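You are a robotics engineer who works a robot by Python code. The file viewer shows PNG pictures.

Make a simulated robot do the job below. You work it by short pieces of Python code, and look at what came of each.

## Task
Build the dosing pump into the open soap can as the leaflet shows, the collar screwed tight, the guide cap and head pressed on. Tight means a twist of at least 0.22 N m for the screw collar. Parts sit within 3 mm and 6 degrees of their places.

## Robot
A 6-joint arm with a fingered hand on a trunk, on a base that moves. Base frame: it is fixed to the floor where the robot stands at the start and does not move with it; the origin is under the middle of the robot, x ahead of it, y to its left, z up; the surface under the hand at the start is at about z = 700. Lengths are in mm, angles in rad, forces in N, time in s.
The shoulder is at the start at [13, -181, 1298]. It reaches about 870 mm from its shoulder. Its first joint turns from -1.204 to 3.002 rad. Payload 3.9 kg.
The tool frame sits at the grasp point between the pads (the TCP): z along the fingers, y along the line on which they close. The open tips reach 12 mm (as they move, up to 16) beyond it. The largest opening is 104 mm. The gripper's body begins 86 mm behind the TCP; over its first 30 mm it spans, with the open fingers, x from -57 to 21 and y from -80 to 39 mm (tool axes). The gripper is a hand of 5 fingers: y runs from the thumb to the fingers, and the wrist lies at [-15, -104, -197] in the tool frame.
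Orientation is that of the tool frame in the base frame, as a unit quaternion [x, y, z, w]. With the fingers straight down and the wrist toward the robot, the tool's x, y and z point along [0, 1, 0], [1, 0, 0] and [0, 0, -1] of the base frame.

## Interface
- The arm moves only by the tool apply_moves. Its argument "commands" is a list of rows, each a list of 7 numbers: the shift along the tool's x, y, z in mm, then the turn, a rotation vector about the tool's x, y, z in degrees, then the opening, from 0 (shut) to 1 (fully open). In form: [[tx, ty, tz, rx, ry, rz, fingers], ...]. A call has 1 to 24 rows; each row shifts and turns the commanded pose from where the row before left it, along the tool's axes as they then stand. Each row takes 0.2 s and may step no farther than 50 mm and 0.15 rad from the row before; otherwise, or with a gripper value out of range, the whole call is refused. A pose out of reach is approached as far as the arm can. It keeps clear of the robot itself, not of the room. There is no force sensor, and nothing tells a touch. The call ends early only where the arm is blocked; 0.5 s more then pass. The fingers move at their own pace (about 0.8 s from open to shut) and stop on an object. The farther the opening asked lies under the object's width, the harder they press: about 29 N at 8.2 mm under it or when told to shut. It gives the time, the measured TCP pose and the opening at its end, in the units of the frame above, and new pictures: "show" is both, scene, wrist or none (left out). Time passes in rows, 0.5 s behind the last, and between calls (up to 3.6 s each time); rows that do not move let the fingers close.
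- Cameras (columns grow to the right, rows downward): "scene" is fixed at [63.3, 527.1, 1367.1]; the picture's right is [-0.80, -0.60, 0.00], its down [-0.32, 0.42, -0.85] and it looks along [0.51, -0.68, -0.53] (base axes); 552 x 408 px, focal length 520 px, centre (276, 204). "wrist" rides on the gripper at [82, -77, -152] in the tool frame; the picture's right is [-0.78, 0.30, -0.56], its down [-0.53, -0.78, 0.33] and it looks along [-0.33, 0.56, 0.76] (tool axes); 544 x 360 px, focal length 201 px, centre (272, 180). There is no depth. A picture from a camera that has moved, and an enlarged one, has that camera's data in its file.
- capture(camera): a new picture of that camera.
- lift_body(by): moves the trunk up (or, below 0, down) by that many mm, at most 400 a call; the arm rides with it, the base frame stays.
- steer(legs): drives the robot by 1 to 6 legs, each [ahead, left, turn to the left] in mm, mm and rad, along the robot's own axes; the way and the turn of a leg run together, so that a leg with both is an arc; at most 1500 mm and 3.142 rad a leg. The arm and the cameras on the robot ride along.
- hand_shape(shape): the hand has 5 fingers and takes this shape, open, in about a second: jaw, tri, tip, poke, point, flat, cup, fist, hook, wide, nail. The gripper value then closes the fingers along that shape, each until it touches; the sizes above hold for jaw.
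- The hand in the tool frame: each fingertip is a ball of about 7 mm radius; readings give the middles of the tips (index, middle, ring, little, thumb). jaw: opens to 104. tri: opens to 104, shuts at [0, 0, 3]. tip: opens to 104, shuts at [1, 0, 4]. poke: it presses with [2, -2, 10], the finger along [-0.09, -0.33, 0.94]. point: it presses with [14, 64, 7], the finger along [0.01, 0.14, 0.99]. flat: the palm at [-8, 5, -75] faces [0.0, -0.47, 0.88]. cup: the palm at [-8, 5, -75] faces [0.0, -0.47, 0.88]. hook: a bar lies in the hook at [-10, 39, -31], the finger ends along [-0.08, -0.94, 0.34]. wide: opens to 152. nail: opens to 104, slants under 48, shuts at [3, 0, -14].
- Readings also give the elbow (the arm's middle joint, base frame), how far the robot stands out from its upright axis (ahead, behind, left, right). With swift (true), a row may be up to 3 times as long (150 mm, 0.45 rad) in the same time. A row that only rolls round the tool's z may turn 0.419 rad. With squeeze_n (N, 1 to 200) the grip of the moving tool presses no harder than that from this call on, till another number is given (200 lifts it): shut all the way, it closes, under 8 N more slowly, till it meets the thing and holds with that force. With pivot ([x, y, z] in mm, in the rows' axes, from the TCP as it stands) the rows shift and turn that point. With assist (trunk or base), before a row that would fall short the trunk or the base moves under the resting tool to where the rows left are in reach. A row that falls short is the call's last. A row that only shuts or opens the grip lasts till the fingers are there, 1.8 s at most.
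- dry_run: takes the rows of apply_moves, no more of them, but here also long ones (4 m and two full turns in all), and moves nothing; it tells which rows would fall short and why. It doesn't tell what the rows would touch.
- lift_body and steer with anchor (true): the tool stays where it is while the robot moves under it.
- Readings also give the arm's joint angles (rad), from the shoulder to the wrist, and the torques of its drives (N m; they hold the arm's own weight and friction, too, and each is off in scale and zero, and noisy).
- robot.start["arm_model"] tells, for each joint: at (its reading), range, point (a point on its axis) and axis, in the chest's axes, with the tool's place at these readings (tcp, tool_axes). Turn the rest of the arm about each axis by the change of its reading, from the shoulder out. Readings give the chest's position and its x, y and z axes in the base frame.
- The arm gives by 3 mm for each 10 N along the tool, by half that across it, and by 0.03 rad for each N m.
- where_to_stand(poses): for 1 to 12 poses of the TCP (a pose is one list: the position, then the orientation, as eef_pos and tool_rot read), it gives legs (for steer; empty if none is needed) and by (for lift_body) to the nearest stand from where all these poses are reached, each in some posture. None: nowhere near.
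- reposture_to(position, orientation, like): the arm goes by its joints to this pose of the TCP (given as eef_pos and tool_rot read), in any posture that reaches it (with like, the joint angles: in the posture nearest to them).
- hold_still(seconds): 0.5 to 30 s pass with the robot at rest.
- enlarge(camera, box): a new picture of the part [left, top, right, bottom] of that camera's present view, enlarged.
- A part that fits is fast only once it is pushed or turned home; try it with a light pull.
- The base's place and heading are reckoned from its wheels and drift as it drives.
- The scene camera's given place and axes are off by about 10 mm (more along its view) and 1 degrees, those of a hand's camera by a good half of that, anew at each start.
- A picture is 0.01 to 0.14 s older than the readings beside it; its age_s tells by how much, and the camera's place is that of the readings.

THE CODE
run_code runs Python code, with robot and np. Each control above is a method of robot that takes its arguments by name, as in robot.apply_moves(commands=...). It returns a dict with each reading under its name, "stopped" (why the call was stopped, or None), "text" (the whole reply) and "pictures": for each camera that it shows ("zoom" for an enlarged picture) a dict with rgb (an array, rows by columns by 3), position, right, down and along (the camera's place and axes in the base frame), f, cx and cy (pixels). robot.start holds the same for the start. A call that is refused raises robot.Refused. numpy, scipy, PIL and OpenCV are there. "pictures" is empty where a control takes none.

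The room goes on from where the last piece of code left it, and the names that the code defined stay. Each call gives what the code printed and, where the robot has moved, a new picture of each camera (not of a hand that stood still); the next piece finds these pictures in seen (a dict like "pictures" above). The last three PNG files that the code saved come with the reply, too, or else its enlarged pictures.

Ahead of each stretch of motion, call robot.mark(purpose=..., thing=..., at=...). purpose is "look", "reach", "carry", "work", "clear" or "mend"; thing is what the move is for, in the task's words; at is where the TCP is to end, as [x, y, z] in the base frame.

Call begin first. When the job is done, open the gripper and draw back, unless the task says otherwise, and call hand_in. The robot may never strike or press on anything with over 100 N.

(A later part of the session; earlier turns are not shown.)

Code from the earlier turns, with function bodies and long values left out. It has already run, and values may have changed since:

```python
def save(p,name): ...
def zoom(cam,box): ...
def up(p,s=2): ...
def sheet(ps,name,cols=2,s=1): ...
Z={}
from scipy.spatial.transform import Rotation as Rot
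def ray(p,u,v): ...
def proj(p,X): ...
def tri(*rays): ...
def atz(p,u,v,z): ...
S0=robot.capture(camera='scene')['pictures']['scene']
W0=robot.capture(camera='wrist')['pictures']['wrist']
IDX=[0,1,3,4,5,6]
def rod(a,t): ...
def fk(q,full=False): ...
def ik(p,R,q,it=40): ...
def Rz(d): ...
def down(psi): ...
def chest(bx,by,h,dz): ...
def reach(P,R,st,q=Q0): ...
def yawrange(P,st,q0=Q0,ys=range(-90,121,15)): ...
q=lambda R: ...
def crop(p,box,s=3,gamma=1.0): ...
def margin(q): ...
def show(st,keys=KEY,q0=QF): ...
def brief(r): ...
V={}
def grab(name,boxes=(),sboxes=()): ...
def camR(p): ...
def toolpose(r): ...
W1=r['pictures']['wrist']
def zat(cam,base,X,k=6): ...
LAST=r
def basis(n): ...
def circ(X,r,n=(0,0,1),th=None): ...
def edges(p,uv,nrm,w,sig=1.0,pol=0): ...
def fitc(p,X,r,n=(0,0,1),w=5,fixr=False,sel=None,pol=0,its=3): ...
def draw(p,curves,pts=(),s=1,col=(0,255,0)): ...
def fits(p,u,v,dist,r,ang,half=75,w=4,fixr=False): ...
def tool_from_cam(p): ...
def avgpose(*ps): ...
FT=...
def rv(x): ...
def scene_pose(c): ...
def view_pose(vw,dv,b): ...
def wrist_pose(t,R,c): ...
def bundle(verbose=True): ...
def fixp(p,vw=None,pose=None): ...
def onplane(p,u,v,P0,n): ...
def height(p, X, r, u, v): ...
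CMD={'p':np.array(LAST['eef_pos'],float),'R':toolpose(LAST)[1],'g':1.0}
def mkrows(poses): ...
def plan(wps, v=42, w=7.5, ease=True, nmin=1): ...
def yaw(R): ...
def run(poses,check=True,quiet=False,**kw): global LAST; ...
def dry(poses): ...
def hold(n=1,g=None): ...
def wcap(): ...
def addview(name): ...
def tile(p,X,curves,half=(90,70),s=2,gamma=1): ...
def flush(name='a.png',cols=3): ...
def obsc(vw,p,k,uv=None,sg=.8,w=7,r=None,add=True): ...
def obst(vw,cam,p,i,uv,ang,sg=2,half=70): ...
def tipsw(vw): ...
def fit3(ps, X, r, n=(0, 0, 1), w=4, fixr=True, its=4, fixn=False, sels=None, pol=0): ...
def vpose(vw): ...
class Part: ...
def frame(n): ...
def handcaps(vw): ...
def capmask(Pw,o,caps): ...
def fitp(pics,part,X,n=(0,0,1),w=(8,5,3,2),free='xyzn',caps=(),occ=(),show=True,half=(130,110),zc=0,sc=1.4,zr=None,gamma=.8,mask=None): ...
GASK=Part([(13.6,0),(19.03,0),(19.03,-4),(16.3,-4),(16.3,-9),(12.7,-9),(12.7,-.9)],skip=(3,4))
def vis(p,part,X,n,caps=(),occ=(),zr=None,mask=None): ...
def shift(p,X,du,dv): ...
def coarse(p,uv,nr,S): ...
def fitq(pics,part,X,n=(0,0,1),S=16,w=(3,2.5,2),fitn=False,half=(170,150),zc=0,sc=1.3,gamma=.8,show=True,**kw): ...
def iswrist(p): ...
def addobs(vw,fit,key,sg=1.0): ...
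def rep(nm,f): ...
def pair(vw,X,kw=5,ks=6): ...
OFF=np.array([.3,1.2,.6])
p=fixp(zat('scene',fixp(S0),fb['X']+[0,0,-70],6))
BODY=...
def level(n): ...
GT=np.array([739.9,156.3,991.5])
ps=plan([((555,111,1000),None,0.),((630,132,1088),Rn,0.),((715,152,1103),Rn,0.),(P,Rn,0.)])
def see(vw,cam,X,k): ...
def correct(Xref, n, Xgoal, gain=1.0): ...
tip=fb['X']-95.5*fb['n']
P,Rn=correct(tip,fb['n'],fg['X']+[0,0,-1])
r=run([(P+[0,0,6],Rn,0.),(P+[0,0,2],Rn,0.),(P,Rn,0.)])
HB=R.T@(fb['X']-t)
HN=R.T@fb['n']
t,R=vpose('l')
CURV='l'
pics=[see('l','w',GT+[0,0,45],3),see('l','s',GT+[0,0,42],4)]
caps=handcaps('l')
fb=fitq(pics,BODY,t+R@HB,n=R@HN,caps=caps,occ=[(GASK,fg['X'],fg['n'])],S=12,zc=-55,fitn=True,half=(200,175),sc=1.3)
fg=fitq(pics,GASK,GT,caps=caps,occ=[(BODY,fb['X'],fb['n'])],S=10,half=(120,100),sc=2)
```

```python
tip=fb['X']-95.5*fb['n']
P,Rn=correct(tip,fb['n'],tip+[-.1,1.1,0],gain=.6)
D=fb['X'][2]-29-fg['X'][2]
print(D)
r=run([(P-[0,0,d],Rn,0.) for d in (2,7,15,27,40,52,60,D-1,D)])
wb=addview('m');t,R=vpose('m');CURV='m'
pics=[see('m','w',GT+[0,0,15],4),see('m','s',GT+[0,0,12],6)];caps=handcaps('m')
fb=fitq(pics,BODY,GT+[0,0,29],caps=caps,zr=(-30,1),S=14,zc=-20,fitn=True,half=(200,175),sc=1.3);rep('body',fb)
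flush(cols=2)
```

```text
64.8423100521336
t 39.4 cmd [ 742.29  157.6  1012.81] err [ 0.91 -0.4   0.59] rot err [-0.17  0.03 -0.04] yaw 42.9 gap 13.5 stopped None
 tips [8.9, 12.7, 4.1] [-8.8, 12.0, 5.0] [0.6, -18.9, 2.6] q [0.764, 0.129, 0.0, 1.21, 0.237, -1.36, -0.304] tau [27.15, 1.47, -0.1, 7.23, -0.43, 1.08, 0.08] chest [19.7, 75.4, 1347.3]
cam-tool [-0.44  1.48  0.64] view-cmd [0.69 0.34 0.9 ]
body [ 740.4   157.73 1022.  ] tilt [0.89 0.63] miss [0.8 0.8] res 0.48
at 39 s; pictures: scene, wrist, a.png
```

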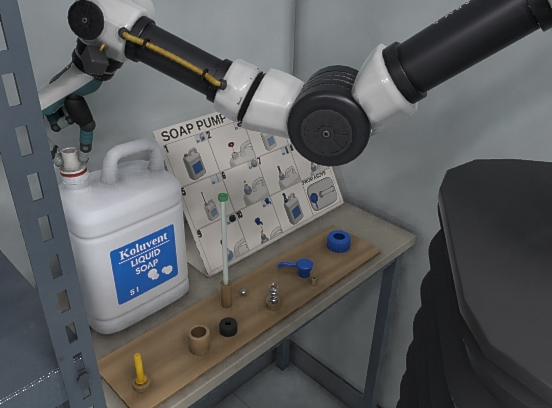

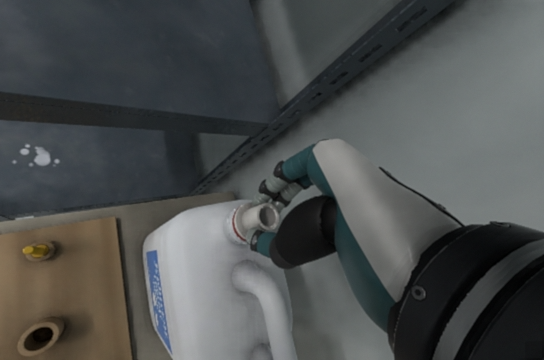

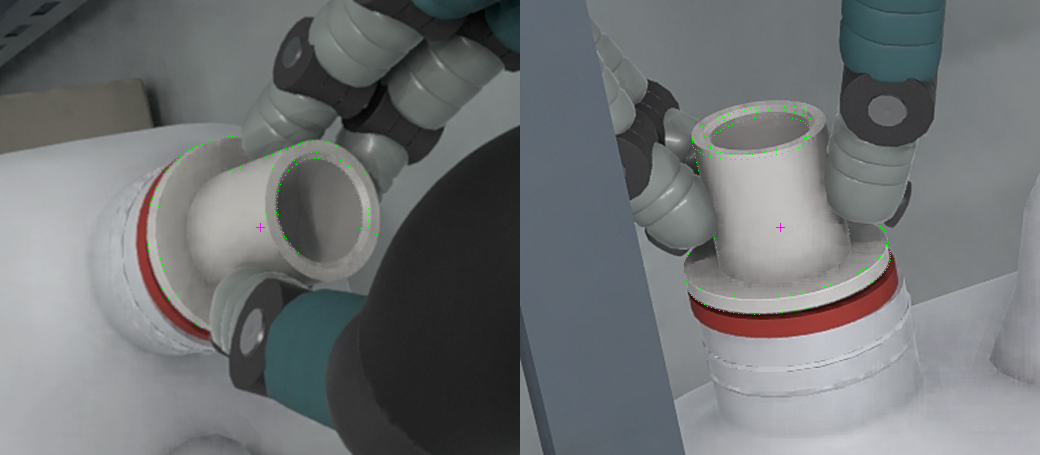

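```python
def qcheck(poses,every=1):
    c=np.array(LAST['chest position']);Rc=Rot.from_matrix(np.array(LAST['chest axes']).T).as_matrix();qq=np.array(LAST['joint angles'])
    for i,(P,R,g) in enumerate(poses):
        qq,e=ik(Rc.T@(P-c),Rc.T@R,qq)
        if i%every==0 or e or i==len(poses)-1: print(P.round(),round(yaw(R)),qq[IDX],round(e,1),np.round(margin(qq),2),(Rc@fk(qq,True)[2][2]+c).round())
r=run([(CMD['p']+[-.3,-.6,-1.4],CMD['R'],0.)]*1+[(CMD['p']+[-.3,-.6,-1.4],CMD['R'],.4)],quiet=True)
P=CMD['p'].copy()
G=FT['collar']+[0,0,-7.5]+OFF
for y in (-15,0,15):
    ps=plan([(P+[0,0,32],43,.4),((700,100,1055),38,.5),((590,-90,1010),20,.6),((535,-250,900),y,.64),(G+[0,0,55],y,.64)])
    print(y);qcheck(ps+[(G,down(y),.64)],3)
```

```text
-15
[ 742.  157. 1033.] 43 [ 0.78  0.15  1.24  0.29 -1.4  -0.29] 0 [  0.55 104.67] [ 384.   13. 1136.]
[ 682.   72. 1054.] 35 [ 0.5   0.35  1.73  0.42 -1.58 -0.04] 0 [  0.43 104.09] [ 348.  -78. 1090.]
[ 619.  -30. 1030.] 26 [ 0.04  0.81  2.07  0.63 -1.35  0.41] 0 [ 0.44 55.92] [ 287. -255. 1121.]
[ 587.  -97. 1007.] 18 [-0.32  1.13  2.19  0.77 -1.04  0.68] 67.4 [ 0.32 25.75] [ 267. -333. 1204.]
[ 574. -133.  992.] 12 [-0.35  1.12  2.32  1.03 -1.02  0.53] 200.2 [ 0.2  25.96] [ 263. -335. 1204.]
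[ 561. -169.  972.] 5 [-0.38  1.12  2.38  1.18 -1.02  0.46] 291.0 [ 0.13 26.6 ] [ 259. -336. 1203.]
[ 550. -204.  949.] -2 [-0.45  1.1   2.36  1.15 -1.02  0.53] 314.3 [ 0.15 28.84] [ 246. -340. 1199.]
[ 541. -233.  923.] -9 [-0.74  1.31  2.38  1.4  -0.66  0.58] 404.8 [ 0.13 18.32] [ 260. -360. 1264.]
[ 534. -252.  896.] -15 [-0.67  1.2   2.36  1.44 -0.66  0.49] 427.3 [ 0.15 28.88] [ 243. -358. 1236.]
[ 529. -267.  862.] -15 [-1.13  1.44  1.74 -0.19 -0.59  2.28] 5.9 [0.02 6.76] [ 272. -364. 1302.]
[ 525. -278.  823.] -15 [-1.15  1.77  1.59 -0.57 -0.58  3.  ] 94.0 [ 0. 41.] [ 358. -312. 1348.]
[ 523. -283.  793.] -15 [-1.15  1.86  1.55 -0.62 -0.64  3.  ] 167.4 [ 0.   52.47] [ 378. -293. 1360.]
[ 522. -284.  780.] -15 [-1.15  1.88  1.55 -0.61 -0.67  3.  ] 191.1 [ 0.   56.04] [ 382. -289. 1362.]
[ 522. -284.  725.] -15 [-1.15  1.87  1.55 -0.56 -0.79  3.  ] 349.6 [ 0.   63.28] [ 380. -291. 1361.]
0
[ 742.  157. 1033.] 43 [ 0.78  0.15  1.24  0.29 -1.4  -0.29] 0 [  0.55 104.67] [ 384.   13. 1136.]
[ 682.   72. 1054.] 35 [ 0.5   0.35  1.73  0.42 -1.58 -0.04] 0 [  0.43 104.09] [ 348.  -78. 1090.]
[ 619.  -30. 1030.] 26 [ 0.04  0.81  2.07  0.63 -1.35  0.41] 0 [ 0.44 55.92] [ 287. -255. 1121.]
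[ 587.  -97. 1007.] 19 [-0.33  1.14  2.19  0.79 -1.02  0.68] 71.1 [ 0.32 24.44] [ 269. -335. 1209.]
[ 574. -133.  992.] 15 [-0.36  1.17  2.31  1.12 -0.95  0.44] 214.1 [ 0.2  24.62] [ 269. -339. 1216.]
[ 561. -169.  972.] 11 [-0.37  1.14  2.33  1.23 -0.95  0.34] 274.7 [ 0.18 28.56] [ 263. -337. 1209.]
[ 550. -204.  949.] 7 [-0.46  1.1   2.22  1.08 -0.95  0.48] 240.2 [ 0.29 34.84] [ 245. -340. 1199.]
[ 541. -233.  923.] 3 [-0.95  1.36  2.05  0.54 -0.5   1.14] 164.3 [0.2  4.84] [ 259. -365. 1284.]
[ 534. -252.  896.] 0 [-1.04  1.41  2.02  0.62 -0.36  1.14] 195.8 [0.11 3.23] [ 268. -364. 1295.]
[ 529. -267.  862.] 0 [-1.15  1.45  1.58 -0.63 -0.31  2.51] 17.7 [0.   3.12] [ 276. -362. 1305.]
[ 525. -278.  823.] 0 [-1.15  1.79  1.44 -1.04 -0.48  3.  ] 101.7 [ 0.   38.63] [ 362. -309. 1350.]
[ 523. -283.  793.] 0 [-1.15  1.66  1.52 -0.89 -0.52  3.  ] 250.9 [ 0.   28.89] [ 330. -334. 1333.]
[ 522. -284.  780.] 0 [-1.15  1.67  1.53 -0.88 -0.56  3.  ] 286.1 [ 0.   31.11] [ 332. -332. 1334.]
[ 522. -284.  725.] 0 [-1.15  1.77  1.53 -0.84 -0.73  3.  ] 390.2 [ 0.  48.2] [ 357. -314. 1347.]
15
[ 742.  157. 1033.] 43 [ 0.78  0.15  1.24  0.29 -1.4  -0.29] 0 [  0.55 104.67] [ 384.   13. 1136.]
[ 682.   72. 1054.] 35 [ 0.5   0.35  1.73  0.42 -1.58 -0.04] 0 [  0.43 104.09] [ 348.  -78. 1090.]
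[ 619.  -30. 1030.] 26 [ 0.04  0.81  2.07  0.63 -1.35  0.41] 0 [ 0.44 55.92] [ 287. -255. 1121.]
[ 587.  -97. 1007.] 20 [-0.33  1.14  2.19  0.8  -1.02  0.65] 73.6 [ 0.32 24.82] [ 269. -335. 1209.]
[ 574. -133.  992.] 19 [-0.33  1.16  2.29  1.17 -0.94  0.34] 209.4 [ 0.22 27.07] [ 271. -336. 1214.]
[ 561. -169.  972.] 18 [-0.36  1.13  2.24  1.19 -0.94  0.29] 224.4 [ 0.27 32.59] [ 263. -336. 1206.]
[ 550. -204.  949.] 17 [-0.5   1.16  2.06  0.99 -0.83  0.48] 215.3 [ 0.45 34.45] [ 252. -347. 1219.]
[ 541. -233.  923.] 16 [-0.63  1.2   2.04  1.25 -0.57  0.26] 220.9 [ 0.47 39.3 ] [ 245. -356. 1234.]
[ 534. -252.  896.] 15 [-1.05  1.43  1.48 -0.7  -0.06  2.33] 44.1 [0.1 0.8] [ 275. -362. 1300.]
[ 529. -267.  862.] 15 [-1.02  1.31  1.53 -0.33 -0.11  1.84] 32.6 [0.13 2.73] [ 242. -371. 1279.]
[ 525. -278.  823.] 15 [-0.84  1.09  1.54  0.14 -0.14  1.14] 0 [ 0.31 15.68] [ 196. -365. 1224.]
[ 522. -284.  725.] 15 [-0.45  0.77  1.29  0.92 -0.28 -0.03] 0 [ 0.7  31.65] [ 181. -301. 1121.]
at 41 s; pictures: scene, wrist
```

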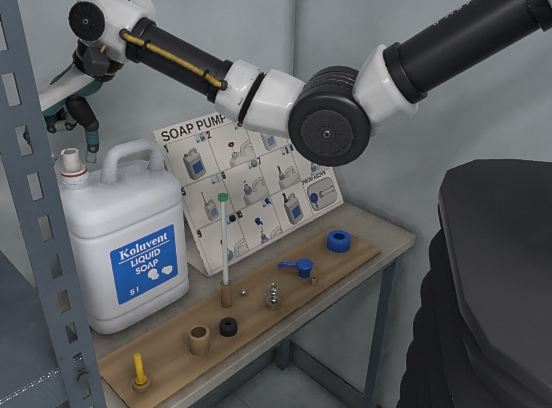

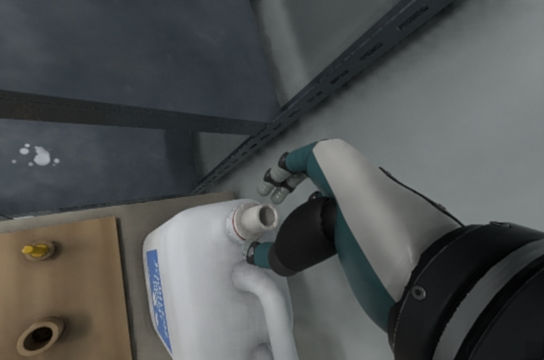

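```python
ED=np.array([.988,-.157,0]);EL=np.array([.157,.988,0])   # depth and length directions of the table
NK=np.array([739.8,155.3,987.6])
def sd_box(P,c,h):
    d=np.abs(np.c_[(P-c)@ED,(P-c)@EL,P[:,2]-c[2]])-h
    return np.linalg.norm(np.maximum(d,0),axis=1)+np.minimum(d.max(1),0)
def sd_cyl(P,top,r,z0=700):
    d=np.c_[np.hypot(P[:,0]-top[0],P[:,1]-top[1])-r,np.maximum(P[:,2]-top[2],z0-P[:,2])]
    return np.linalg.norm(np.maximum(d,0),axis=1)+np.minimum(d.max(1),0)
def sd_cap(P,a,b,r):
    u=np.clip((P-a)@(b-a)/((b-a)@(b-a)),0,1);return np.linalg.norm(P-a-u[:,None]*(b-a),axis=1)-r
LB,LT,LR=np.array([665.,-35,703]),np.array([803.,-55,965]),np.array([710.,-412,975])
def sd_leaf(P):
    n=np.cross(LT-LB,LR-LT);n/=np.linalg.norm(n);n*=np.sign(n[2])
    return np.maximum(np.maximum((P-LB)@n,(P-LB)@EL),P[:,2]-985)
OBST={'can':lambda P:sd_box(P,np.r_[(NK-EL*66)[:2],830],[72,98,132]),
'handle':lambda P:np.minimum.reduce([sd_cap(P,NK-EL*58+[0,0,-30],NK-EL*58+[0,0,-3],13),sd_cap(P,NK-EL*70+[0,0,9],NK-EL*130+[0,0,9],12),sd_cap(P,NK-EL*58+[0,0,-3],NK-EL*70+[0,0,9],12)]),
'neck':lambda P:sd_cyl(P,NK+[0,0,33],12,950),
'leaf':sd_leaf,'back':lambda P:(np.array([822,140,0])-P)@ED,'right':lambda P:(P-np.array([400,-425,0]))@EL,
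'rack':lambda P:(np.array([480,295,0])-P)@EL+1e3*((P@ED)<380),
'table':lambda P:sd_box(P,np.array([590,-95,680]),[150,345,27]),
'tube':lambda P:sd_cyl(P,FT['tube'],8),'tubestand':lambda P:sd_cyl(P,np.r_[FT['tube'][:2],757],10),'spring':lambda P:sd_cyl(P,FT['spring'],9),'piston':lambda P:sd_cyl(P,FT['piston'],5),
'head':lambda P:sd_cyl(P,FT['head'],17),'bodystand':lambda P:sd_cyl(P,np.array([544,107.5,742]),17),'guide':lambda P:sd_cyl(P,FT['guide'],16)}
def handspheres(g):
    y=max(g,.1)*52+7;S=[]
    for x in (9,-9): S+=[(x,y,4,7),(x,min(y+10,y*.3+38),-12,9),(x,min(y+16,46),-35,10),(x,35,-60,10)]
    S+=[(0,-y,2,9),(0,-y*.7-12,-20,11),(0,-y*.4-22,-45,13),(0,-33,-70,17)]
    S+=[(-25,25,-36,10),(-25,0,-38,10),(-45,20,-45,12),(-45,0,-48,10)]
    for x in (7,-18,-42): S+=[(x,22,-85,17),(x,-8,-105,20)]
    S+=[(-15,-45,-125,38),(-15,-75,-160,45),(-15,-104,-197,58),(90,-88,-170,36)]
    return np.array(S,float)
def chestnow(): return np.array(LAST['chest position']),Rot.from_matrix(np.array(LAST['chest axes']).T).as_matrix()
def solve(P,R,q0=None):
    c,Rc=chestnow();R=down(R) if np.isscalar(R) else R
    return ik(Rc.T@(np.array(P,float)-c),Rc.T@R,LAST['joint angles'] if q0 is None else q0,it=80)
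def wfk(qq):
    c,Rc=chestnow();p,R=fk(qq);return Rc@p+c,Rc@R
def check(poses,held=(),skip=(),verbose=False):
    c,Rc=chestnow();qq=np.array(LAST['joint angles']);mn={};mm=(9,999);dq=0;bad=0
    for i,(P,R,g) in enumerate(poses):
        q1,e=solve(P,R,qq);dq=max(dq,np.abs(q1-qq).max());qq=q1;bad+=e>0;m=margin(qq);mm=(min(mm[0],m[0]),min(mm[1],m[1]))
        S=np.array(list(handspheres(g))+list(held));C=P+S[:,:3]@R.T;rad=S[:,3]
        pts=fk(qq,True)[2]@Rc.T+c;w5=pts[4]-fk(qq,True)[3][4]@Rc.T*61
        A_=np.array([pts[2]+(w5-pts[2])*u for u in np.linspace(0,1,7)]);C=np.r_[C,A_];rad=np.r_[rad,[70,55,45,45,45,50,55]]
        for k,f in OBST.items():
            if k in skip: continue
            d=(f(C)-rad).min()
            if d<mn.get(k,(1e9,))[0]: mn[k]=(round(d),i)
        if verbose: print(i,P.round(),round(yaw(R)),'tilt',round(np.degrees(np.arccos(np.clip(-R[2,2],-1,1)))),qq[IDX],round(e,1),np.round(m,2))
    print(len(poses),'rows; unreachable',bad,'margin',np.round(mm,2),'max dq',round(dq,2),{k:v for k,v in mn.items() if v[0]<40})
def jpath(wps,n=6):
    # dense waypoints along straight joint lines between the given poses (first one is the start)
    qs=[];qq=np.array(LAST['joint angles'])
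    for w in wps:
        qq,e=solve(w[0],w[1],w[3] if len(w)>3 else qq);assert e==0,w;qs.append(qq)
    out=[wps[0][:3]]
    for i in range(len(wps)-1):
        for u in np.linspace(0,1,n+1)[1:-1]:
            p,R=wfk(qs[i]+(qs[i+1]-qs[i])*u);out.append((p,R,wps[i][2]+(wps[i+1][2]-wps[i][2])*u))
        out.append(wps[i+1][:3])
    return out
P=CMD['p'].copy()
QC=np.array([-0.48,0.66,0,1.26,0.18,-0.28,0.83])
for y in (-15,0):
    ps=plan(jpath([(P+[0,0,36],43,.4),(G+[0,0,70],y,.64,QC)],8)+[(G,y,.64)])
    check(ps,verbose=True)
```

```text
0 [ 742.  157. 1035.] 43 tilt 2 [ 0.78  0.15  1.24  0.28 -1.4  -0.29] 0 [  0.55 104.97]
1 [ 742.  153. 1043.] 40 tilt 1 [ 0.78  0.16  1.26  0.29 -1.43 -0.24] 0 [  0.57 105.72]
2 [ 739.  127. 1014.] 35 tilt 2 [ 0.71  0.2   1.28  0.28 -1.39 -0.16] 0 [  0.6  108.22]
3 [734.  94. 979.] 30 tilt 3 [ 0.63  0.24  1.29  0.28 -1.34 -0.09] 0 [  0.64 109.5 ]
4 [729.  66. 953.] 25 tilt 4 [ 0.56  0.28  1.3   0.27 -1.29 -0.01] 0 [  0.68 111.15]
5 [722.  38. 929.] 20 tilt 4 [ 0.49  0.31  1.32  0.25 -1.25  0.07] 0 [  0.71 112.98]
6 [713.   9. 907.] 15 tilt 5 [ 0.42  0.34  1.33  0.24 -1.21  0.16] 0 [  0.74 114.26]
7 [703. -21. 886.] 11 tilt 5 [ 0.35  0.38  1.35  0.22 -1.16  0.24] 0 [  0.78 115.92]
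8 [691. -51. 867.] 6 tilt 5 [ 0.27  0.42  1.37  0.2  -1.12  0.33] 0 [  0.82 116.88]
9 [679. -82. 850.] 2 tilt 5 [ 0.19  0.46  1.38  0.19 -1.07  0.43] 0 [  0.86 116.93]
10 [ 664. -114.  836.] -2 tilt 4 [ 0.1   0.5   1.4   0.17 -1.02  0.53] 0 [  0.9  114.33]
11 [ 648. -146.  823.] -5 tilt 4 [ 0.01  0.54  1.42  0.15 -0.96  0.63] 0 [  0.94 110.14]
12 [ 630. -178.  813.] -8 tilt 4 [-0.09  0.59  1.44  0.13 -0.9   0.75] 0 [  0.99 105.01]
13 [ 610. -209.  806.] -11 tilt 4 [-0.21  0.64  1.46  0.11 -0.84  0.88] 0 [ 0.95 98.08]
14 [ 587. -238.  801.] -13 tilt 3 [-0.33  0.7   1.49  0.08 -0.76  1.03] 0 [ 0.82 89.51]
15 [ 559. -263.  797.] -14 tilt 3 [-0.48  0.77  1.52  0.04 -0.68  1.2 ] 0 [ 0.67 78.29]
16 [ 523. -284.  796.] -15 tilt 0 [-0.66  0.86  1.56  0.   -0.57  1.41] 0 [ 0.5  63.13]
17 [ 522. -284.  776.] -15 tilt 0 [-0.59  0.78  1.48  0.   -0.54  1.32] 0 [ 0.56 64.25]
18 [ 522. -284.  742.] -15 tilt 0 [-0.49  0.68  1.34 -0.01 -0.48  1.21] 0 [ 0.67 59.58]
19 [ 522. -284.  725.] -15 tilt 0 [-0.43  0.64  1.26 -0.03 -0.44  1.17] 0 [ 0.72 54.82]
20 rows; unreachable 0 margin [ 0.5  54.82] max dq 0.21 {'can': (-50, 6), 'handle': (-12, 6), 'neck': (-2, 2), 'leaf': (0, 10), 'back': (15, 3), 'right': (-17, 16), 'table': (7, 19), 'tube': (28, 11)}
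0 [ 742.  157. 1035.] 43 tilt 2 [ 0.78  0.15  1.24  0.28 -1.4  -0.29] 0 [  0.55 104.97]
1 [ 742.  153. 1043.] 41 tilt 0 [ 0.78  0.16  1.26  0.29 -1.43 -0.24] 0 [  0.57 105.98]
2 [ 740.  127. 1014.] 36 tilt 1 [ 0.71  0.2   1.28  0.28 -1.38 -0.18] 0 [  0.6  108.43]
3 [737.  93. 978.] 31 tilt 2 [ 0.63  0.25  1.29  0.29 -1.31 -0.12] 0 [  0.65 109.38]
4 [734.  65. 951.] 27 tilt 2 [ 0.56  0.28  1.3   0.28 -1.26 -0.05] 0 [  0.68 110.7 ]
5 [727.  36. 927.] 23 tilt 3 [ 0.49  0.32  1.31  0.27 -1.21  0.02] 0 [  0.72 112.48]
6 [719.   6. 904.] 19 tilt 3 [ 0.42  0.35  1.32  0.26 -1.16  0.09] 0 [  0.76 113.6 ]
7 [710. -24. 883.] 15 tilt 3 [ 0.34  0.39  1.34  0.25 -1.1   0.16] 0 [  0.79 114.43]
8 [699. -55. 864.] 11 tilt 3 [ 0.26  0.43  1.35  0.24 -1.04  0.24] 0 [  0.83 113.39]
9 [687. -87. 848.] 8 tilt 4 [ 0.18  0.47  1.36  0.23 -0.98  0.32] 0 [  0.88 109.97]
10 [ 673. -120.  833.] 5 tilt 4 [ 0.09  0.52  1.38  0.22 -0.92  0.41] 0 [  0.92 105.2 ]
11 [ 657. -152.  821.] 2 tilt 4 [-0.01  0.57  1.4   0.21 -0.85  0.5 ] 0 [ 0.97 99.24]
12 [ 638. -184.  811.] 0 tilt 5 [-0.11  0.62  1.41  0.19 -0.77  0.6 ] 0 [ 1.02 92.  ]
13 [ 617. -215.  804.] -1 tilt 5 [-0.23  0.68  1.43  0.18 -0.69  0.71] 0 [ 0.92 82.8 ]
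14 [ 593. -244.  800.] -1 tilt 5 [-0.36  0.74  1.46  0.16 -0.59  0.84] 0 [ 0.79 71.72]
15 [ 563. -267.  797.] -1 tilt 4 [-0.51  0.82  1.48  0.13 -0.48  0.99] 0 [ 0.64 57.86]
16 [ 523. -284.  795.] 0 tilt 1 [-0.7   0.91  1.52  0.08 -0.36  1.18] 0 [ 0.46 40.8 ]
17 [ 522. -284.  777.] 0 tilt 0 [-0.63  0.84  1.46  0.17 -0.35  1.03] 0 [ 0.52 43.21]
18 [ 522. -284.  743.] 0 tilt 0 [-0.51  0.73  1.34  0.25 -0.32  0.81] 0 [ 0.64 42.45]
19 [ 522. -284.  725.] 0 tilt 0 [-0.45  0.68  1.26  0.29 -0.3   0.71] 0 [ 0.7 40. ]
20 rows; unreachable 0 margin [ 0.46 40.  ] max dq 0.22 {'can': (-48, 5), 'handle': (-13, 6), 'neck': (0, 2), 'leaf': (-8, 11), 'back': (13, 3), 'right': (-25, 16), 'table': (7, 19), 'tube': (28, 10)}
at 41 s; pictures: none, as the robot has not moved
```

```python
s0=fixp(S0);w0=fixp(W0,'0');wa=fixp(W1,'a')
def vline(rs):
    A_=[];b_=[]
    for o,d in rs:
        n=np.array([-d[1],d[0]]);n/=np.linalg.norm(n);A_.append(n);b_.append(n@o[:2])
    return np.linalg.lstsq(np.array(A_),np.array(b_),rcond=None)[0]
print('corner',vline([ray(s0,591/2,20/2),ray(s0,587/2,165/2),ray(w0,770/2,313/2),ray(w0,1080/2,177/2)]))
print('right wall foot',atz(w0,318/2,715/2,0),atz(w0,432/2,525/2,0),'top of skirting?',atz(w0,333/2,715/2,70),atz(w0,445/2,525/2,70))
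print('table FR',atz(s0,829/2,472/2,700),'BR',atz(s0,692/2,405/2,700))
print('leaf',tri(ray(s0,305/2,264/2),ray(w0,532/2,71/2)),tri(ray(s0,418/2,553/2),ray(w0,384/2,272/2)),tri(ray(s0,608/2,170/2),ray(w0,760/2,323/2)))
wf=fixp(V['f']['w'],'f')
print('table back left',atz(fixp(V['f']['w'] if 'rgb' in V['f']['w'] else W1,'f'),203,84,700))
for P_,y in [((521,-285,724),-15),((521,-285,724),-30),((521,-285,760),-15),((521,-285,760),-30),((521,-285,760),0),((560,-230,780),-15),((560,-150,800),0),((540,-100,850),10),((500,-50,850),20),((500,0,900),30),((520,50,980),35)]:
    qq,e=solve(P_,y,QC);c,Rc=chestnow();print(P_,y,qq[IDX],e,np.round(margin(qq),2),(Rc@fk(qq,True)[2][2]+c).round())
```

```text
corner [ 819.46 -512.39]
right wall foot [  76.96 -409.12   -0.  ] [ 512.03 -471.78    0.  ] top of skirting? [  97.17 -419.18   70.  ] [ 514.67 -482.98   70.  ]
table FR [ 414.82 -436.9   700.  ] BR [ 611.52 -465.7   700.  ]
leaf (array([814.37, -56.35, 964.4 ]), [np.float64(0.9829521768630097), np.float64(0.9829521768628224)]) (array([665.11, -37.95, 704.68]), [np.float64(0.008010689554346018), np.float64(0.008010689554559839)]) (array([ 754.2 , -465.66,  968.  ]), [np.float64(0.10711749363577269), np.float64(0.10711749363592113)])
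table back left [904.18 223.48 700.  ]
(521, -285, 724) -15 [-0.43  0.63  1.26 -0.03 -0.43  1.17] 0 [ 0.72 54.25] [ 158. -275. 1094.]
(521, -285, 724) -30 [-0.39  0.59  1.27 -0.14 -0.63  1.43] 0 [ 0.76 75.4 ] [ 159. -261. 1083.]
(521, -285, 760) -15 [-0.54  0.73  1.42 -0.01 -0.51  1.27] 0 [ 0.61 62.64] [ 155. -306. 1122.]
(521, -285, 760) -30 [-0.49  0.68  1.44 -0.07 -0.73  1.47] 0 [ 0.66 85.78] [ 155. -291. 1107.]
(521, -285, 760) 0 [-0.57  0.78  1.4   0.2  -0.33  0.92] 0 [ 0.58 43.33] [ 161. -316. 1135.]
(560, -230, 780) -15 [-0.39  0.67  1.5   0.04 -0.71  1.12] 0 [ 0.76 85.69] [ 174. -276. 1096.]
(560, -150, 800) 0 [-0.35  0.59  1.65  0.11 -0.77  0.79] 0 [ 0.81 96.23] [ 169. -255. 1079.]
(540, -100, 850) 10 [-0.4   0.61  1.9   0.18 -0.9   0.67] 0 [ 0.61 93.63] [ 161. -267. 1087.]
(500, -50, 850) 20 [-0.42  0.46  2.01  0.17 -0.95  0.42] 0 [ 0.5 93.9] [ 127. -237. 1066.]
(500, 0, 900) 30 [-0.31  0.41  2.15  0.27 -1.16  0.21] 0 [ 0.36 78.66] [ 144. -209. 1050.]
(520, 50, 980) 35 [-0.06  0.3   2.25  0.3  -1.51  0.09] 0 [ 0.27 65.7 ] [ 195. -145. 1031.]
at 41 s; pictures: none, as the robot has not moved
```

```python
OBST['right']=lambda P:(P-np.array([160,-410,0]))@EL
LB,LT,LR=np.array([665.,-38,704]),np.array([814.,-56,964]),np.array([754.,-466,968])
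OBST['back']=lambda P:(np.array([819,-512,0])-P)@ED
P=CMD['p'].copy();G=FT['collar']+[0,0,-7.5]+OFF
ps=plan([(P+[-1,0,32],43,.4),((690,143,1052),42,.4),((560,80,1010),36,.4),((497,0,915),26,.45),((505,-100,830),6,.55),((527,-215,785),-15,.64),(G+[1,6,42],-25,.64),(G+[0,0,18],-25,.64),(G,-25,.64)],v=40)
check(ps,verbose=True);dry(ps);
```

```text
0 [ 742.  157. 1033.] 43 tilt 1 [ 0.78  0.15  1.24  0.29 -1.4  -0.29] 0 [  0.55 104.87]
1 [ 725.  153. 1049.] 43 tilt 0 [ 0.74  0.16  1.36  0.31 -1.48 -0.25] 0 [  0.53 114.59]
2 [ 683.  141. 1052.] 42 tilt 0 [ 0.61  0.17  1.61  0.31 -1.58 -0.18] 0 [  0.43 119.62]
3 [ 647.  127. 1047.] 40 tilt 0 [ 0.49  0.17  1.79  0.29 -1.63 -0.12] 0 [  0.37 106.27]
4 [ 611.  111. 1036.] 39 tilt 0 [ 0.37  0.18  1.94  0.28 -1.66 -0.07] 0 [ 0.35 92.85]
5 [ 579.   94. 1021.] 37 tilt 0 [ 0.24  0.2   2.07  0.27 -1.65 -0.02] 0 [ 0.36 81.83]
6 [ 554.   75. 1006.] 35 tilt 0 [ 0.12  0.23  2.15  0.27 -1.61  0.03] 0 [ 0.36 74.05]
7 [531.  55. 983.] 33 tilt 0 [-0.01  0.26  2.21  0.25 -1.53  0.1 ] 0 [ 0.3  69.64]
8 [510.  33. 955.] 30 tilt 0 [-0.16  0.3   2.24  0.22 -1.41  0.17] 0 [ 0.28 68.89]
9 [498.  10. 926.] 27 tilt 0 [-0.28  0.36  2.22  0.21 -1.27  0.25] 0 [ 0.3  71.56]
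10 [497. -16. 899.] 23 tilt 0 [-0.35  0.41  2.16  0.17 -1.15  0.36] 0 [ 0.35 77.35]
11 [499. -43. 872.] 17 tilt 0 [-0.41  0.45  2.08  0.12 -1.04  0.49] 0 [ 0.43 85.46]
12 [502. -73. 847.] 11 tilt 0 [-0.45  0.48  1.99  0.07 -0.95  0.63] 0 [ 0.52 93.92]
13 [ 506. -105.  827.] 5 tilt 0 [-0.48  0.52  1.91  0.03 -0.87  0.78] 0 [ 0.61 99.92]
14 [ 513. -138.  812.] -1 tilt 0 [-0.49  0.57  1.82 -0.01 -0.82  0.93] 0 [ 0.66 98.63]
15 [ 522. -174.  799.] -8 tilt 0 [-0.49  0.61  1.72 -0.03 -0.78  1.07] 0 [ 0.66 93.87]
16 [ 527. -210.  787.] -14 tilt 0 [-0.49  0.65  1.63 -0.04 -0.75  1.2 ] 0 [ 0.66 89.51]
17 [ 525. -251.  777.] -20 tilt 0 [-0.52  0.7   1.55 -0.04 -0.71  1.33] 0 [ 0.63 83.63]
18 [ 523. -280.  764.] -25 tilt 0 [-0.51  0.7   1.46 -0.05 -0.68  1.41] 0 [ 0.64 80.4 ]
19 [ 522. -284.  737.] -25 tilt 0 [-0.44  0.63  1.33 -0.09 -0.6   1.37] 0 [ 0.71 72.5 ]
20 [ 522. -284.  725.] -25 tilt 0 [-0.41  0.61  1.27 -0.11 -0.57  1.35] 0 [ 0.74 68.73]
21 rows; unreachable 0 margin [ 0.28 68.73] max dq 0.24 {'neck': (8, 0), 'table': (7, 20), 'tube': (19, 10)}
21 rows; dry: every row is in reach
fingertips at the last pose, as now bent (base frame): [[551.0, -290.0, 722.0], [544.0, -306.0, 722.0], [506.0, -306.0, 782.0], [499.0, -316.0, 789.0], [496.0, -273.0, 723.0]]
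at 41 s; pictures: scene, wrist
```

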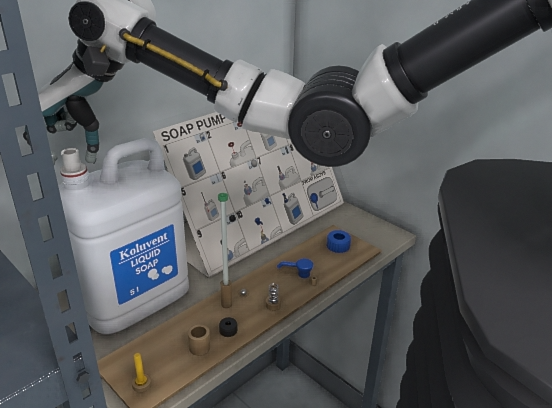

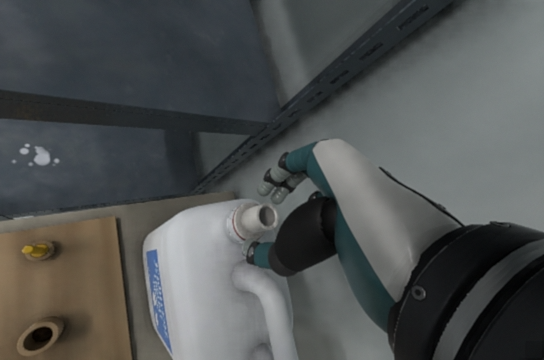

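```python
robot.mark(purpose='clear',thing='pump body',at=[741,157,1045])
ps0=[(P+[0,0,12],down(43),.4),(P+[0,0,31],down(43),.4)]
_c=dict(CMD);CMD.update(p=ps0[-1][0],R=down(43))
ps=plan([((715,151,1052),43,.4),((560,80,1010),36,.4),((494,0,915),26,.45),((503,-100,830),6,.55),((527,-215,785),-15,.64),(G+[0,0,32],-25,.64)],v=42)
CMD.update(_c);ps=ps0+ps;check(ps)
robot.mark(purpose='reach',thing='screw collar',at=[521,-285,725])
r=run(ps)
wb=addview('n');t,R=vpose('n');CURV='n'
COLL=Part([(12.35,0),(23.6,0),(25,-1.8),(25,-25),(20,-25),(20,-2.5),(12.35,-2.5)],skip=(3,4,5))
pics=[see('n','w',FT['collar']+[0,0,-8],4),see('n','s',FT['collar'],6)];caps=handcaps('n')
fc=fitq(pics,COLL,FT['collar'],caps=caps,S=18,zc=-8);rep('collar',fc)
pn=see('n','s',NK+[0,0,15],6);fb=fitq([pn],BODY,GT+[0,0,29],zr=(-30,1),S=10,zc=-15,fitn=True);rep('body',fb)
flush(cols=2)
```

```text
20 rows; unreachable 0 margin [ 0.27 68.41] max dq 0.22 {'handle': (33, 0), 'neck': (4, 0), 'table': (39, 19), 'tube': (25, 10)}
t 46.2 cmd [ 521.93 -284.48  757.1 ] err [ 1.97 -1.82  1.4 ] rot err [ 0.16 -0.04  0.09] yaw -24.9 gap 65.6 stopped None
 tips [8.2, 40.4, 3.3] [-7.8, 40.0, 3.8] [0.2, -41.3, 3.0] q [-0.501, 0.696, 0.0, 1.445, -0.056, -0.674, 1.405] tau [1.36, 7.76, -0.1, 3.58, -0.6, 0.05, -0.01] chest [17.2, 71.5, 1346.5]
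cam-tool [-0.2   1.46 -0.27] view-cmd [ 1.87 -1.09  1.26]
collar [ 522.73 -286.42  731.14] tilt [0. 0.] miss [0.34 0.34] res 0.53
body [ 739.95  156.15 1020.75] tilt [-0.03 -0.17] miss 0 res 0.31
at 46 s; pictures: scene, wrist, a.png
```

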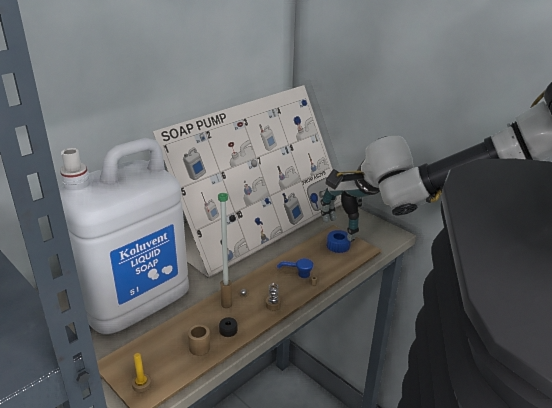

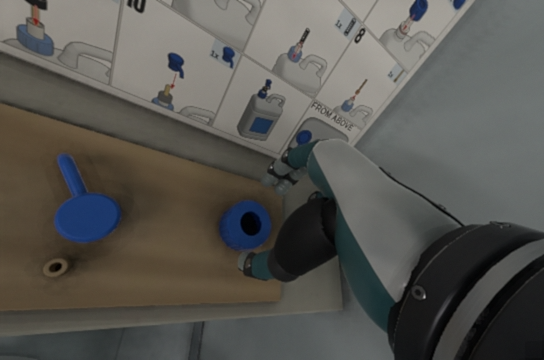

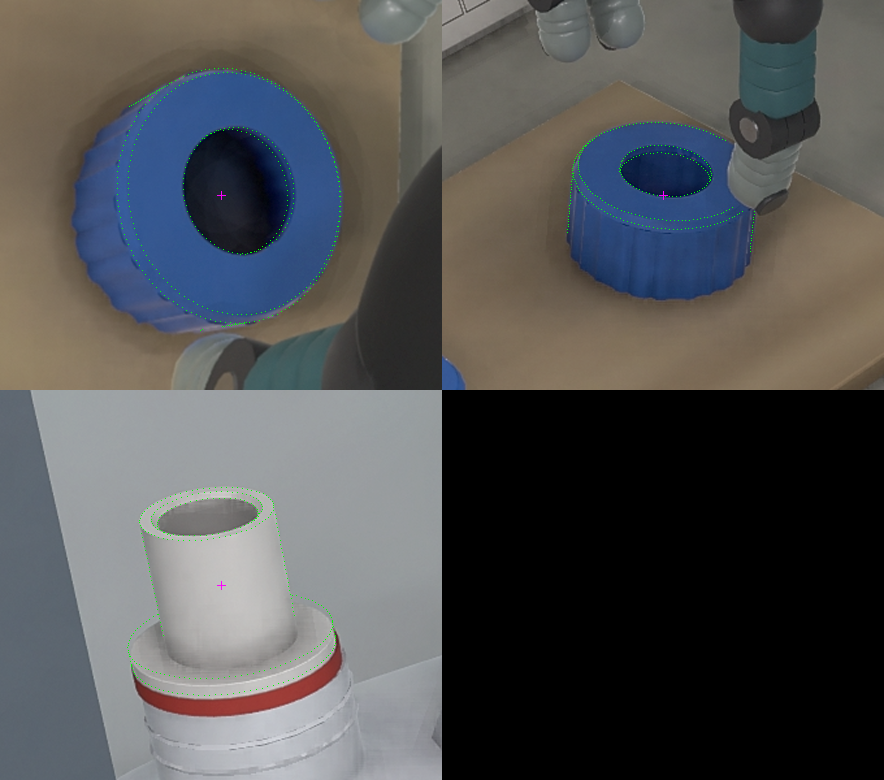

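```python
V['n']['head']=see('n','w',FT['head'],3)
addobs('n',fc,'collar',1.5)
def delta(Xw,tl): # shift of the command that brings tool point tl onto world point Xw (as seen in the current view)
    t,R=vpose(CURV);return Xw-(t+R@np.array(tl,float))
P=CMD['p']+delta(fc['X'],[0,-.3,-7.5])
r=run([(P+[0,0,d],CMD['R'],.64) for d in (24,12,4,0)]+[(P,CMD['R'],0.)],squeeze_n=12)
robot.mark(purpose='carry',thing='screw collar',at=[740,156,995])
r=run([(P+[0,0,d],CMD['R'],0.) for d in (5,17,30,36)])
wb=addview('o');t,R=vpose('o');CURV='o'
Xc=t+R@[0,0,-7.5]
pics=[see('o','w',Xc+[0,0,-8],4),see('o','s',Xc+[0,0,-8],6)];caps=handcaps('o')
COLL=Part([(12.3,0),(23.0,0),(24.4,-1.8),(24.6,-24),(20,-24),(20,-2.2),(12.3,-2.2)],skip=(4,5))
fc=fitq(pics,COLL,Xc,caps=caps,S=14,zc=-8,fitn=True,half=(200,170));rep('collar',fc);print(R.T@(fc['X']-t))
flush(cols=2)
```

```text
t 48.7 cmd [ 521.15 -285.43  722.38] err [ 1.95 -2.37  2.62] rot err [ 0.16 -0.04 -0.07] yaw -25.1 gap 41.4 stopped None
 tips [9.5, 26.3, 4.0] [-9.3, 27.2, 3.7] [0.0, -31.2, 2.7] q [-0.41, 0.611, 0.0, 1.283, -0.112, -0.581, 1.356] tau [1.28, 8.18, -0.07, 3.9, -0.67, 0.24, 0.09] chest [17.1, 71.6, 1346.5]
t 50.1 cmd [ 521.15 -285.43  758.38] err [ 0.65 -0.67  0.22] rot err [ 0.16 -0.04 -0.07] yaw -25.1 gap 40.2 stopped None
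 tips [9.2, 26.2, 4.9] [-8.8, 25.7, 3.5] [0.3, -31.8, 2.9] q [-0.51, 0.7, 0.0, 1.45, -0.059, -0.674, 1.414] tau [0.38, 8.37, -0.5, 3.95, -0.6, 0.3, 0.05] chest [17.2, 71.5, 1346.5]
cam-tool [0.96 0.57 0.86] view-cmd [ 1.13 -0.38  0.65]
collar [ 522.52 -286.61  764.  ] tilt [-1.54  1.54] miss [0.02 0.02] res 0.45
[-0.6   0.55 -4.98]
at 50 s; pictures: scene, wrist, a.png
```

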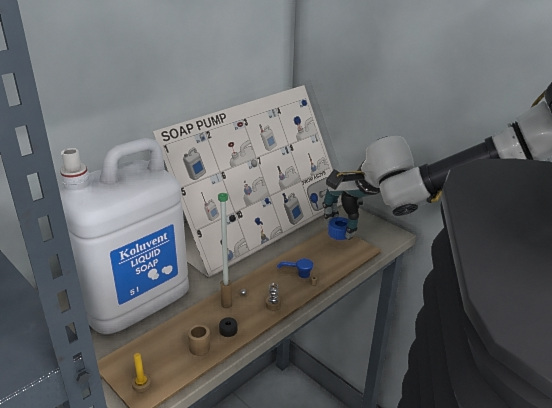

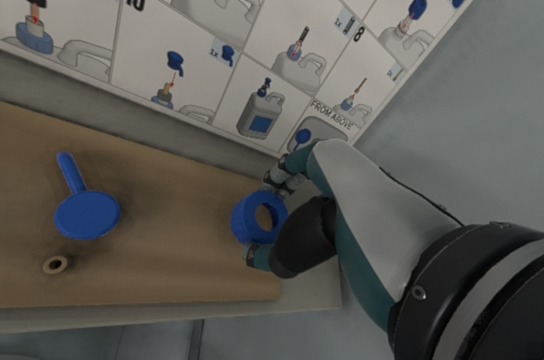

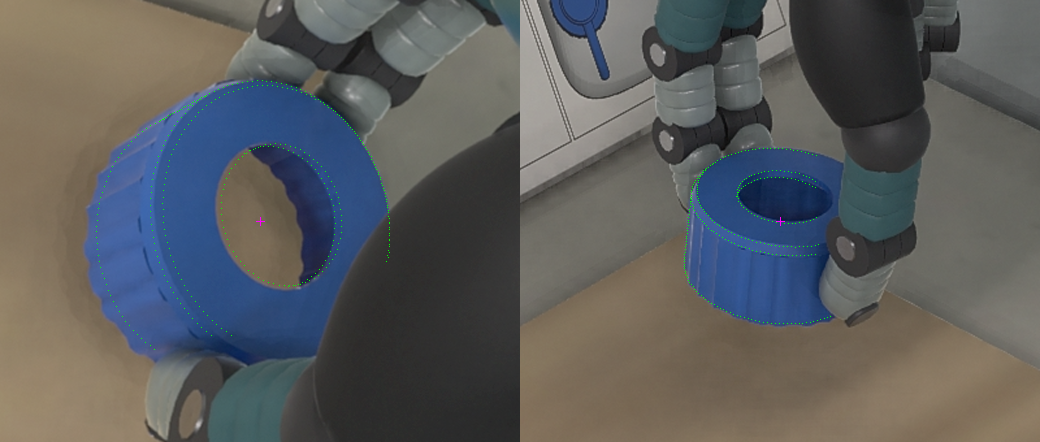

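```python
HB=R.T@(fc['X']-t);HN=R.T@fc['n']
def upright(psi,HN): # tool orientation near yaw psi with the held axis HN vertical
    R0=down(psi);return level(R0@HN)@R0
BT=np.array([740.0,156.1,1020.7])
Rn=upright(50,HN);P=BT+[0,0,32]-Rn@HB+[-.5,.3,.6]
ps=plan([((527,-215,795),-15,0.),((503,-100,838),6,0.),((492,0,920),26,0.),((560,80,1020),40,0.),((700,146,1062),Rn,0.),(P,Rn,0.)],v=42)
check(ps,held=[(0,0,8,25)]);dry(ps)
r=run(ps)
wb=addview('q');t,R=vpose('q');CURV='q'
Xc=t+R@HB
pics=[see('q','w',BT+[0,0,10],4),see('q','s',BT+[0,0,2],5)];caps=handcaps('q')
fc=fitq(pics,COLL,Xc,n=R@HN,caps=caps,S=12,zc=-8,fitn=True,half=(200,170));rep('collar',fc);print(R.T@(fc['X']-t))
fb=fitq(pics,BODY,BT,caps=caps,occ=[(COLL,fc['X'],fc['n'])],zr=(-30,1),S=8,zc=-15,half=(200,170));rep('body',fb)
flush(cols=2)
```

```text
18 rows; unreachable 0 margin [ 0.26 66.29] max dq 0.23 {'neck': (-5, 17), 'table': (28, 0), 'head': (39, 2)}
18 rows; dry: every row is in reach
fingertips at the last pose, as now bent (base frame): [[748.0, 181.0, 1043.0], [762.0, 169.0, 1043.0], [757.0, 136.0, 1113.0], [765.0, 128.0, 1118.0], [718.0, 130.0, 1046.0]]
t 54.1 cmd [ 738.51  156.28 1048.36] err [1.49 1.02 0.74] rot err [0.02 0.39 0.01] yaw 50.0 gap 39.9 stopped None
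 tips [9.2, 26.2, 4.9] [-8.8, 25.7, 3.5] [-0.5, -32.2, 3.2] q [0.853, 0.18, 0.0, 1.185, 0.396, -1.494, -0.393] tau [27.23, 2.26, -0.31, 7.12, -0.41, 1.01, 0.08] chest [21.0, 74.1, 1347.4]
cam-tool [ 0.3  -1.95 -1.45] view-cmd [1.64 0.05 0.02]
collar [ 736.48  157.53 1058.85] tilt [-0.51  1.78] miss [0.31 0.31] res 0.65
[  3.81  -1.86 -10.33]
body [ 738.35  157.1  1020.62] tilt [0. 0.] miss [0.04 0.04] res 0.47
at 54 s; pictures: scene, wrist, a.png
```

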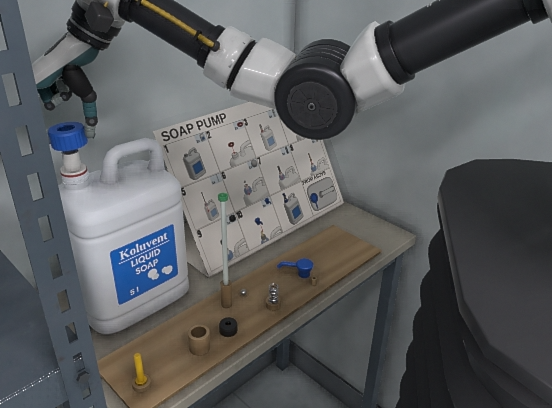

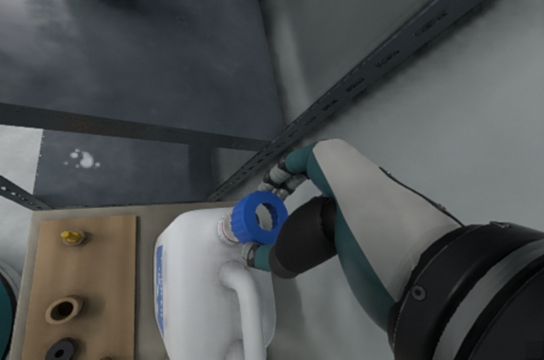

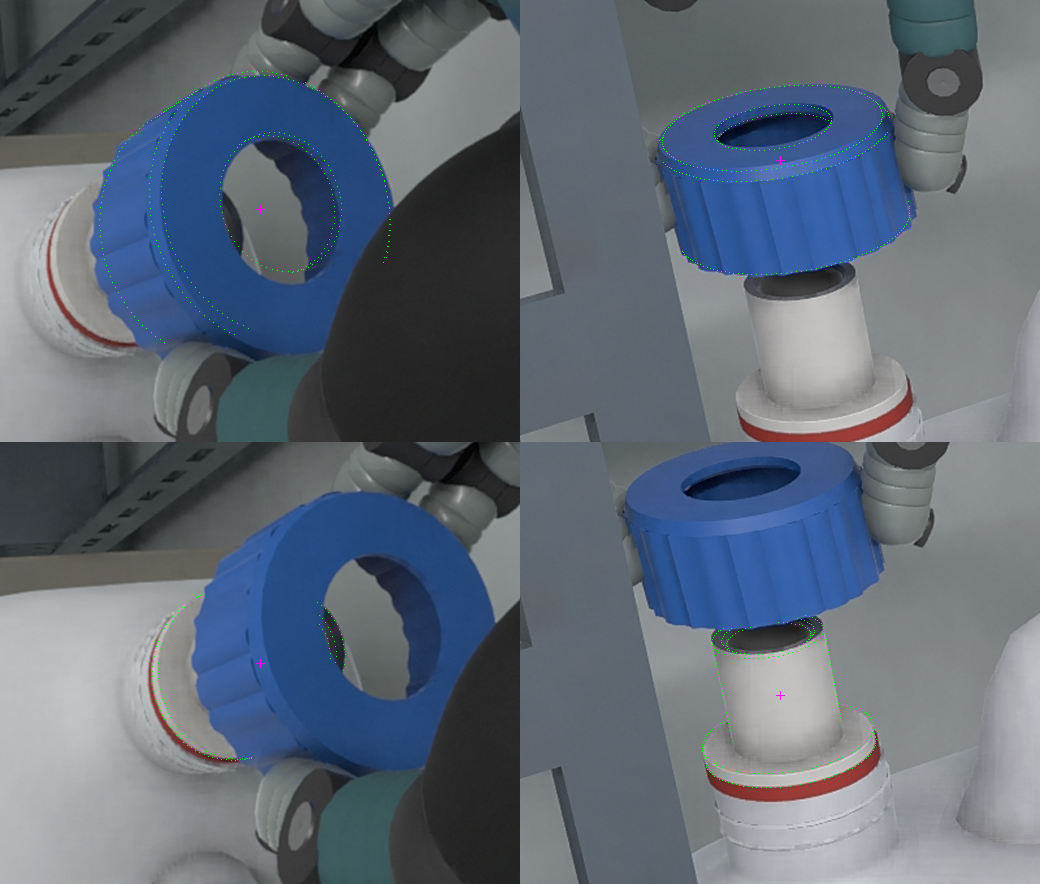

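```python
pics=[see('q','w',fc['X']+[0,0,-6],5),see('q','s',fc['X']+[0,0,-12],6)]
sheet([crop(p,(0,0,544,360),2,.8) for p in pics],'b.png',1)
COLT=Part([(12.3,0),(23.0,0),(24.4,-1.8),(24.6,-24),(20,-24),(20,-2.2),(12.3,-2.2)],skip=(3,4,5),lines=False)
fc=fitq(pics,COLT,fc['X']+[0,0,-2],caps=caps,S=25,zc=-8,fitn=True,half=(200,170),w=(5,4,3,2));rep('collar',fc);print(R.T@(fc['X']-t))
flush(cols=2)
```

```text
collar [ 736.89  156.6  1058.65] tilt [-0.55  2.05] miss [0.06 0.06] res 0.6
[  2.89  -2.3  -10.13]
at 54 s; pictures: b.png, a.png
```

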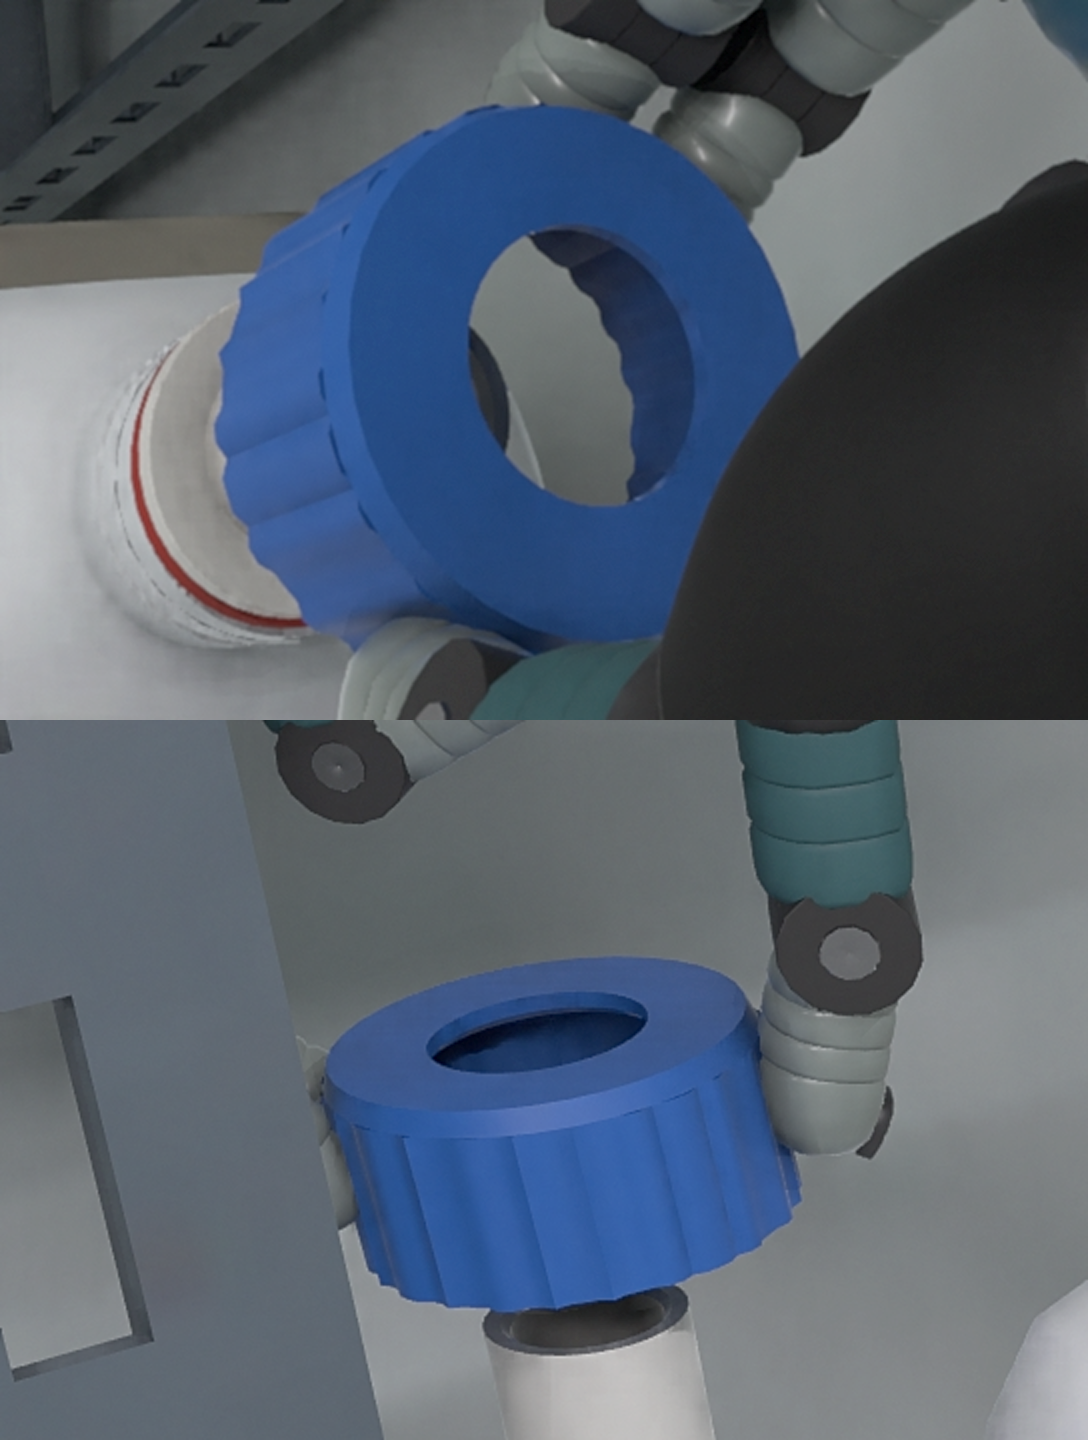

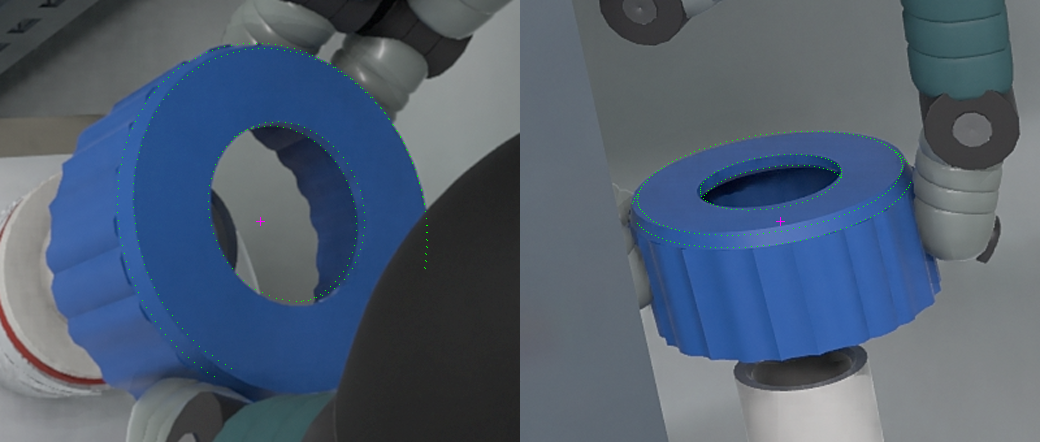

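```python
sheet([crop(V[k]['w'],(215,165,315,275),5) for k in ('o','q')],'a.png')
for p in pics:
    for r0,dz in ((12.4,0),(23.1,0)):
        X,r1,e,nn=fitc(p,fc['X'],r0,n=fc['n'],w=4);print(X,round(r1,2),round(e,2),nn)
p=fixp(Z['head'])
for r0 in (12.4,23.1): print(fitc(p,np.array([522.7,-286.4,731.1]),r0,w=5))
```

```text
[ 737.14  156.28 1058.66] 12.32 0.4 65
[ 736.95  156.87 1058.64] 22.94 0.2 59
[ 737.44  156.57 1058.65] 12.17 0.72 90
[ 737.42  156.58 1058.65] 22.61 0.98 73
(array([ 522.28, -286.84,  731.1 ]), np.float64(12.590074268701619), 0.008691142942036633, 90)
(array([ 522.28, -286.78,  731.1 ]), np.float64(24.022298394886253), 0.08676503458239238, 60)
at 54 s; pictures: a.png
```

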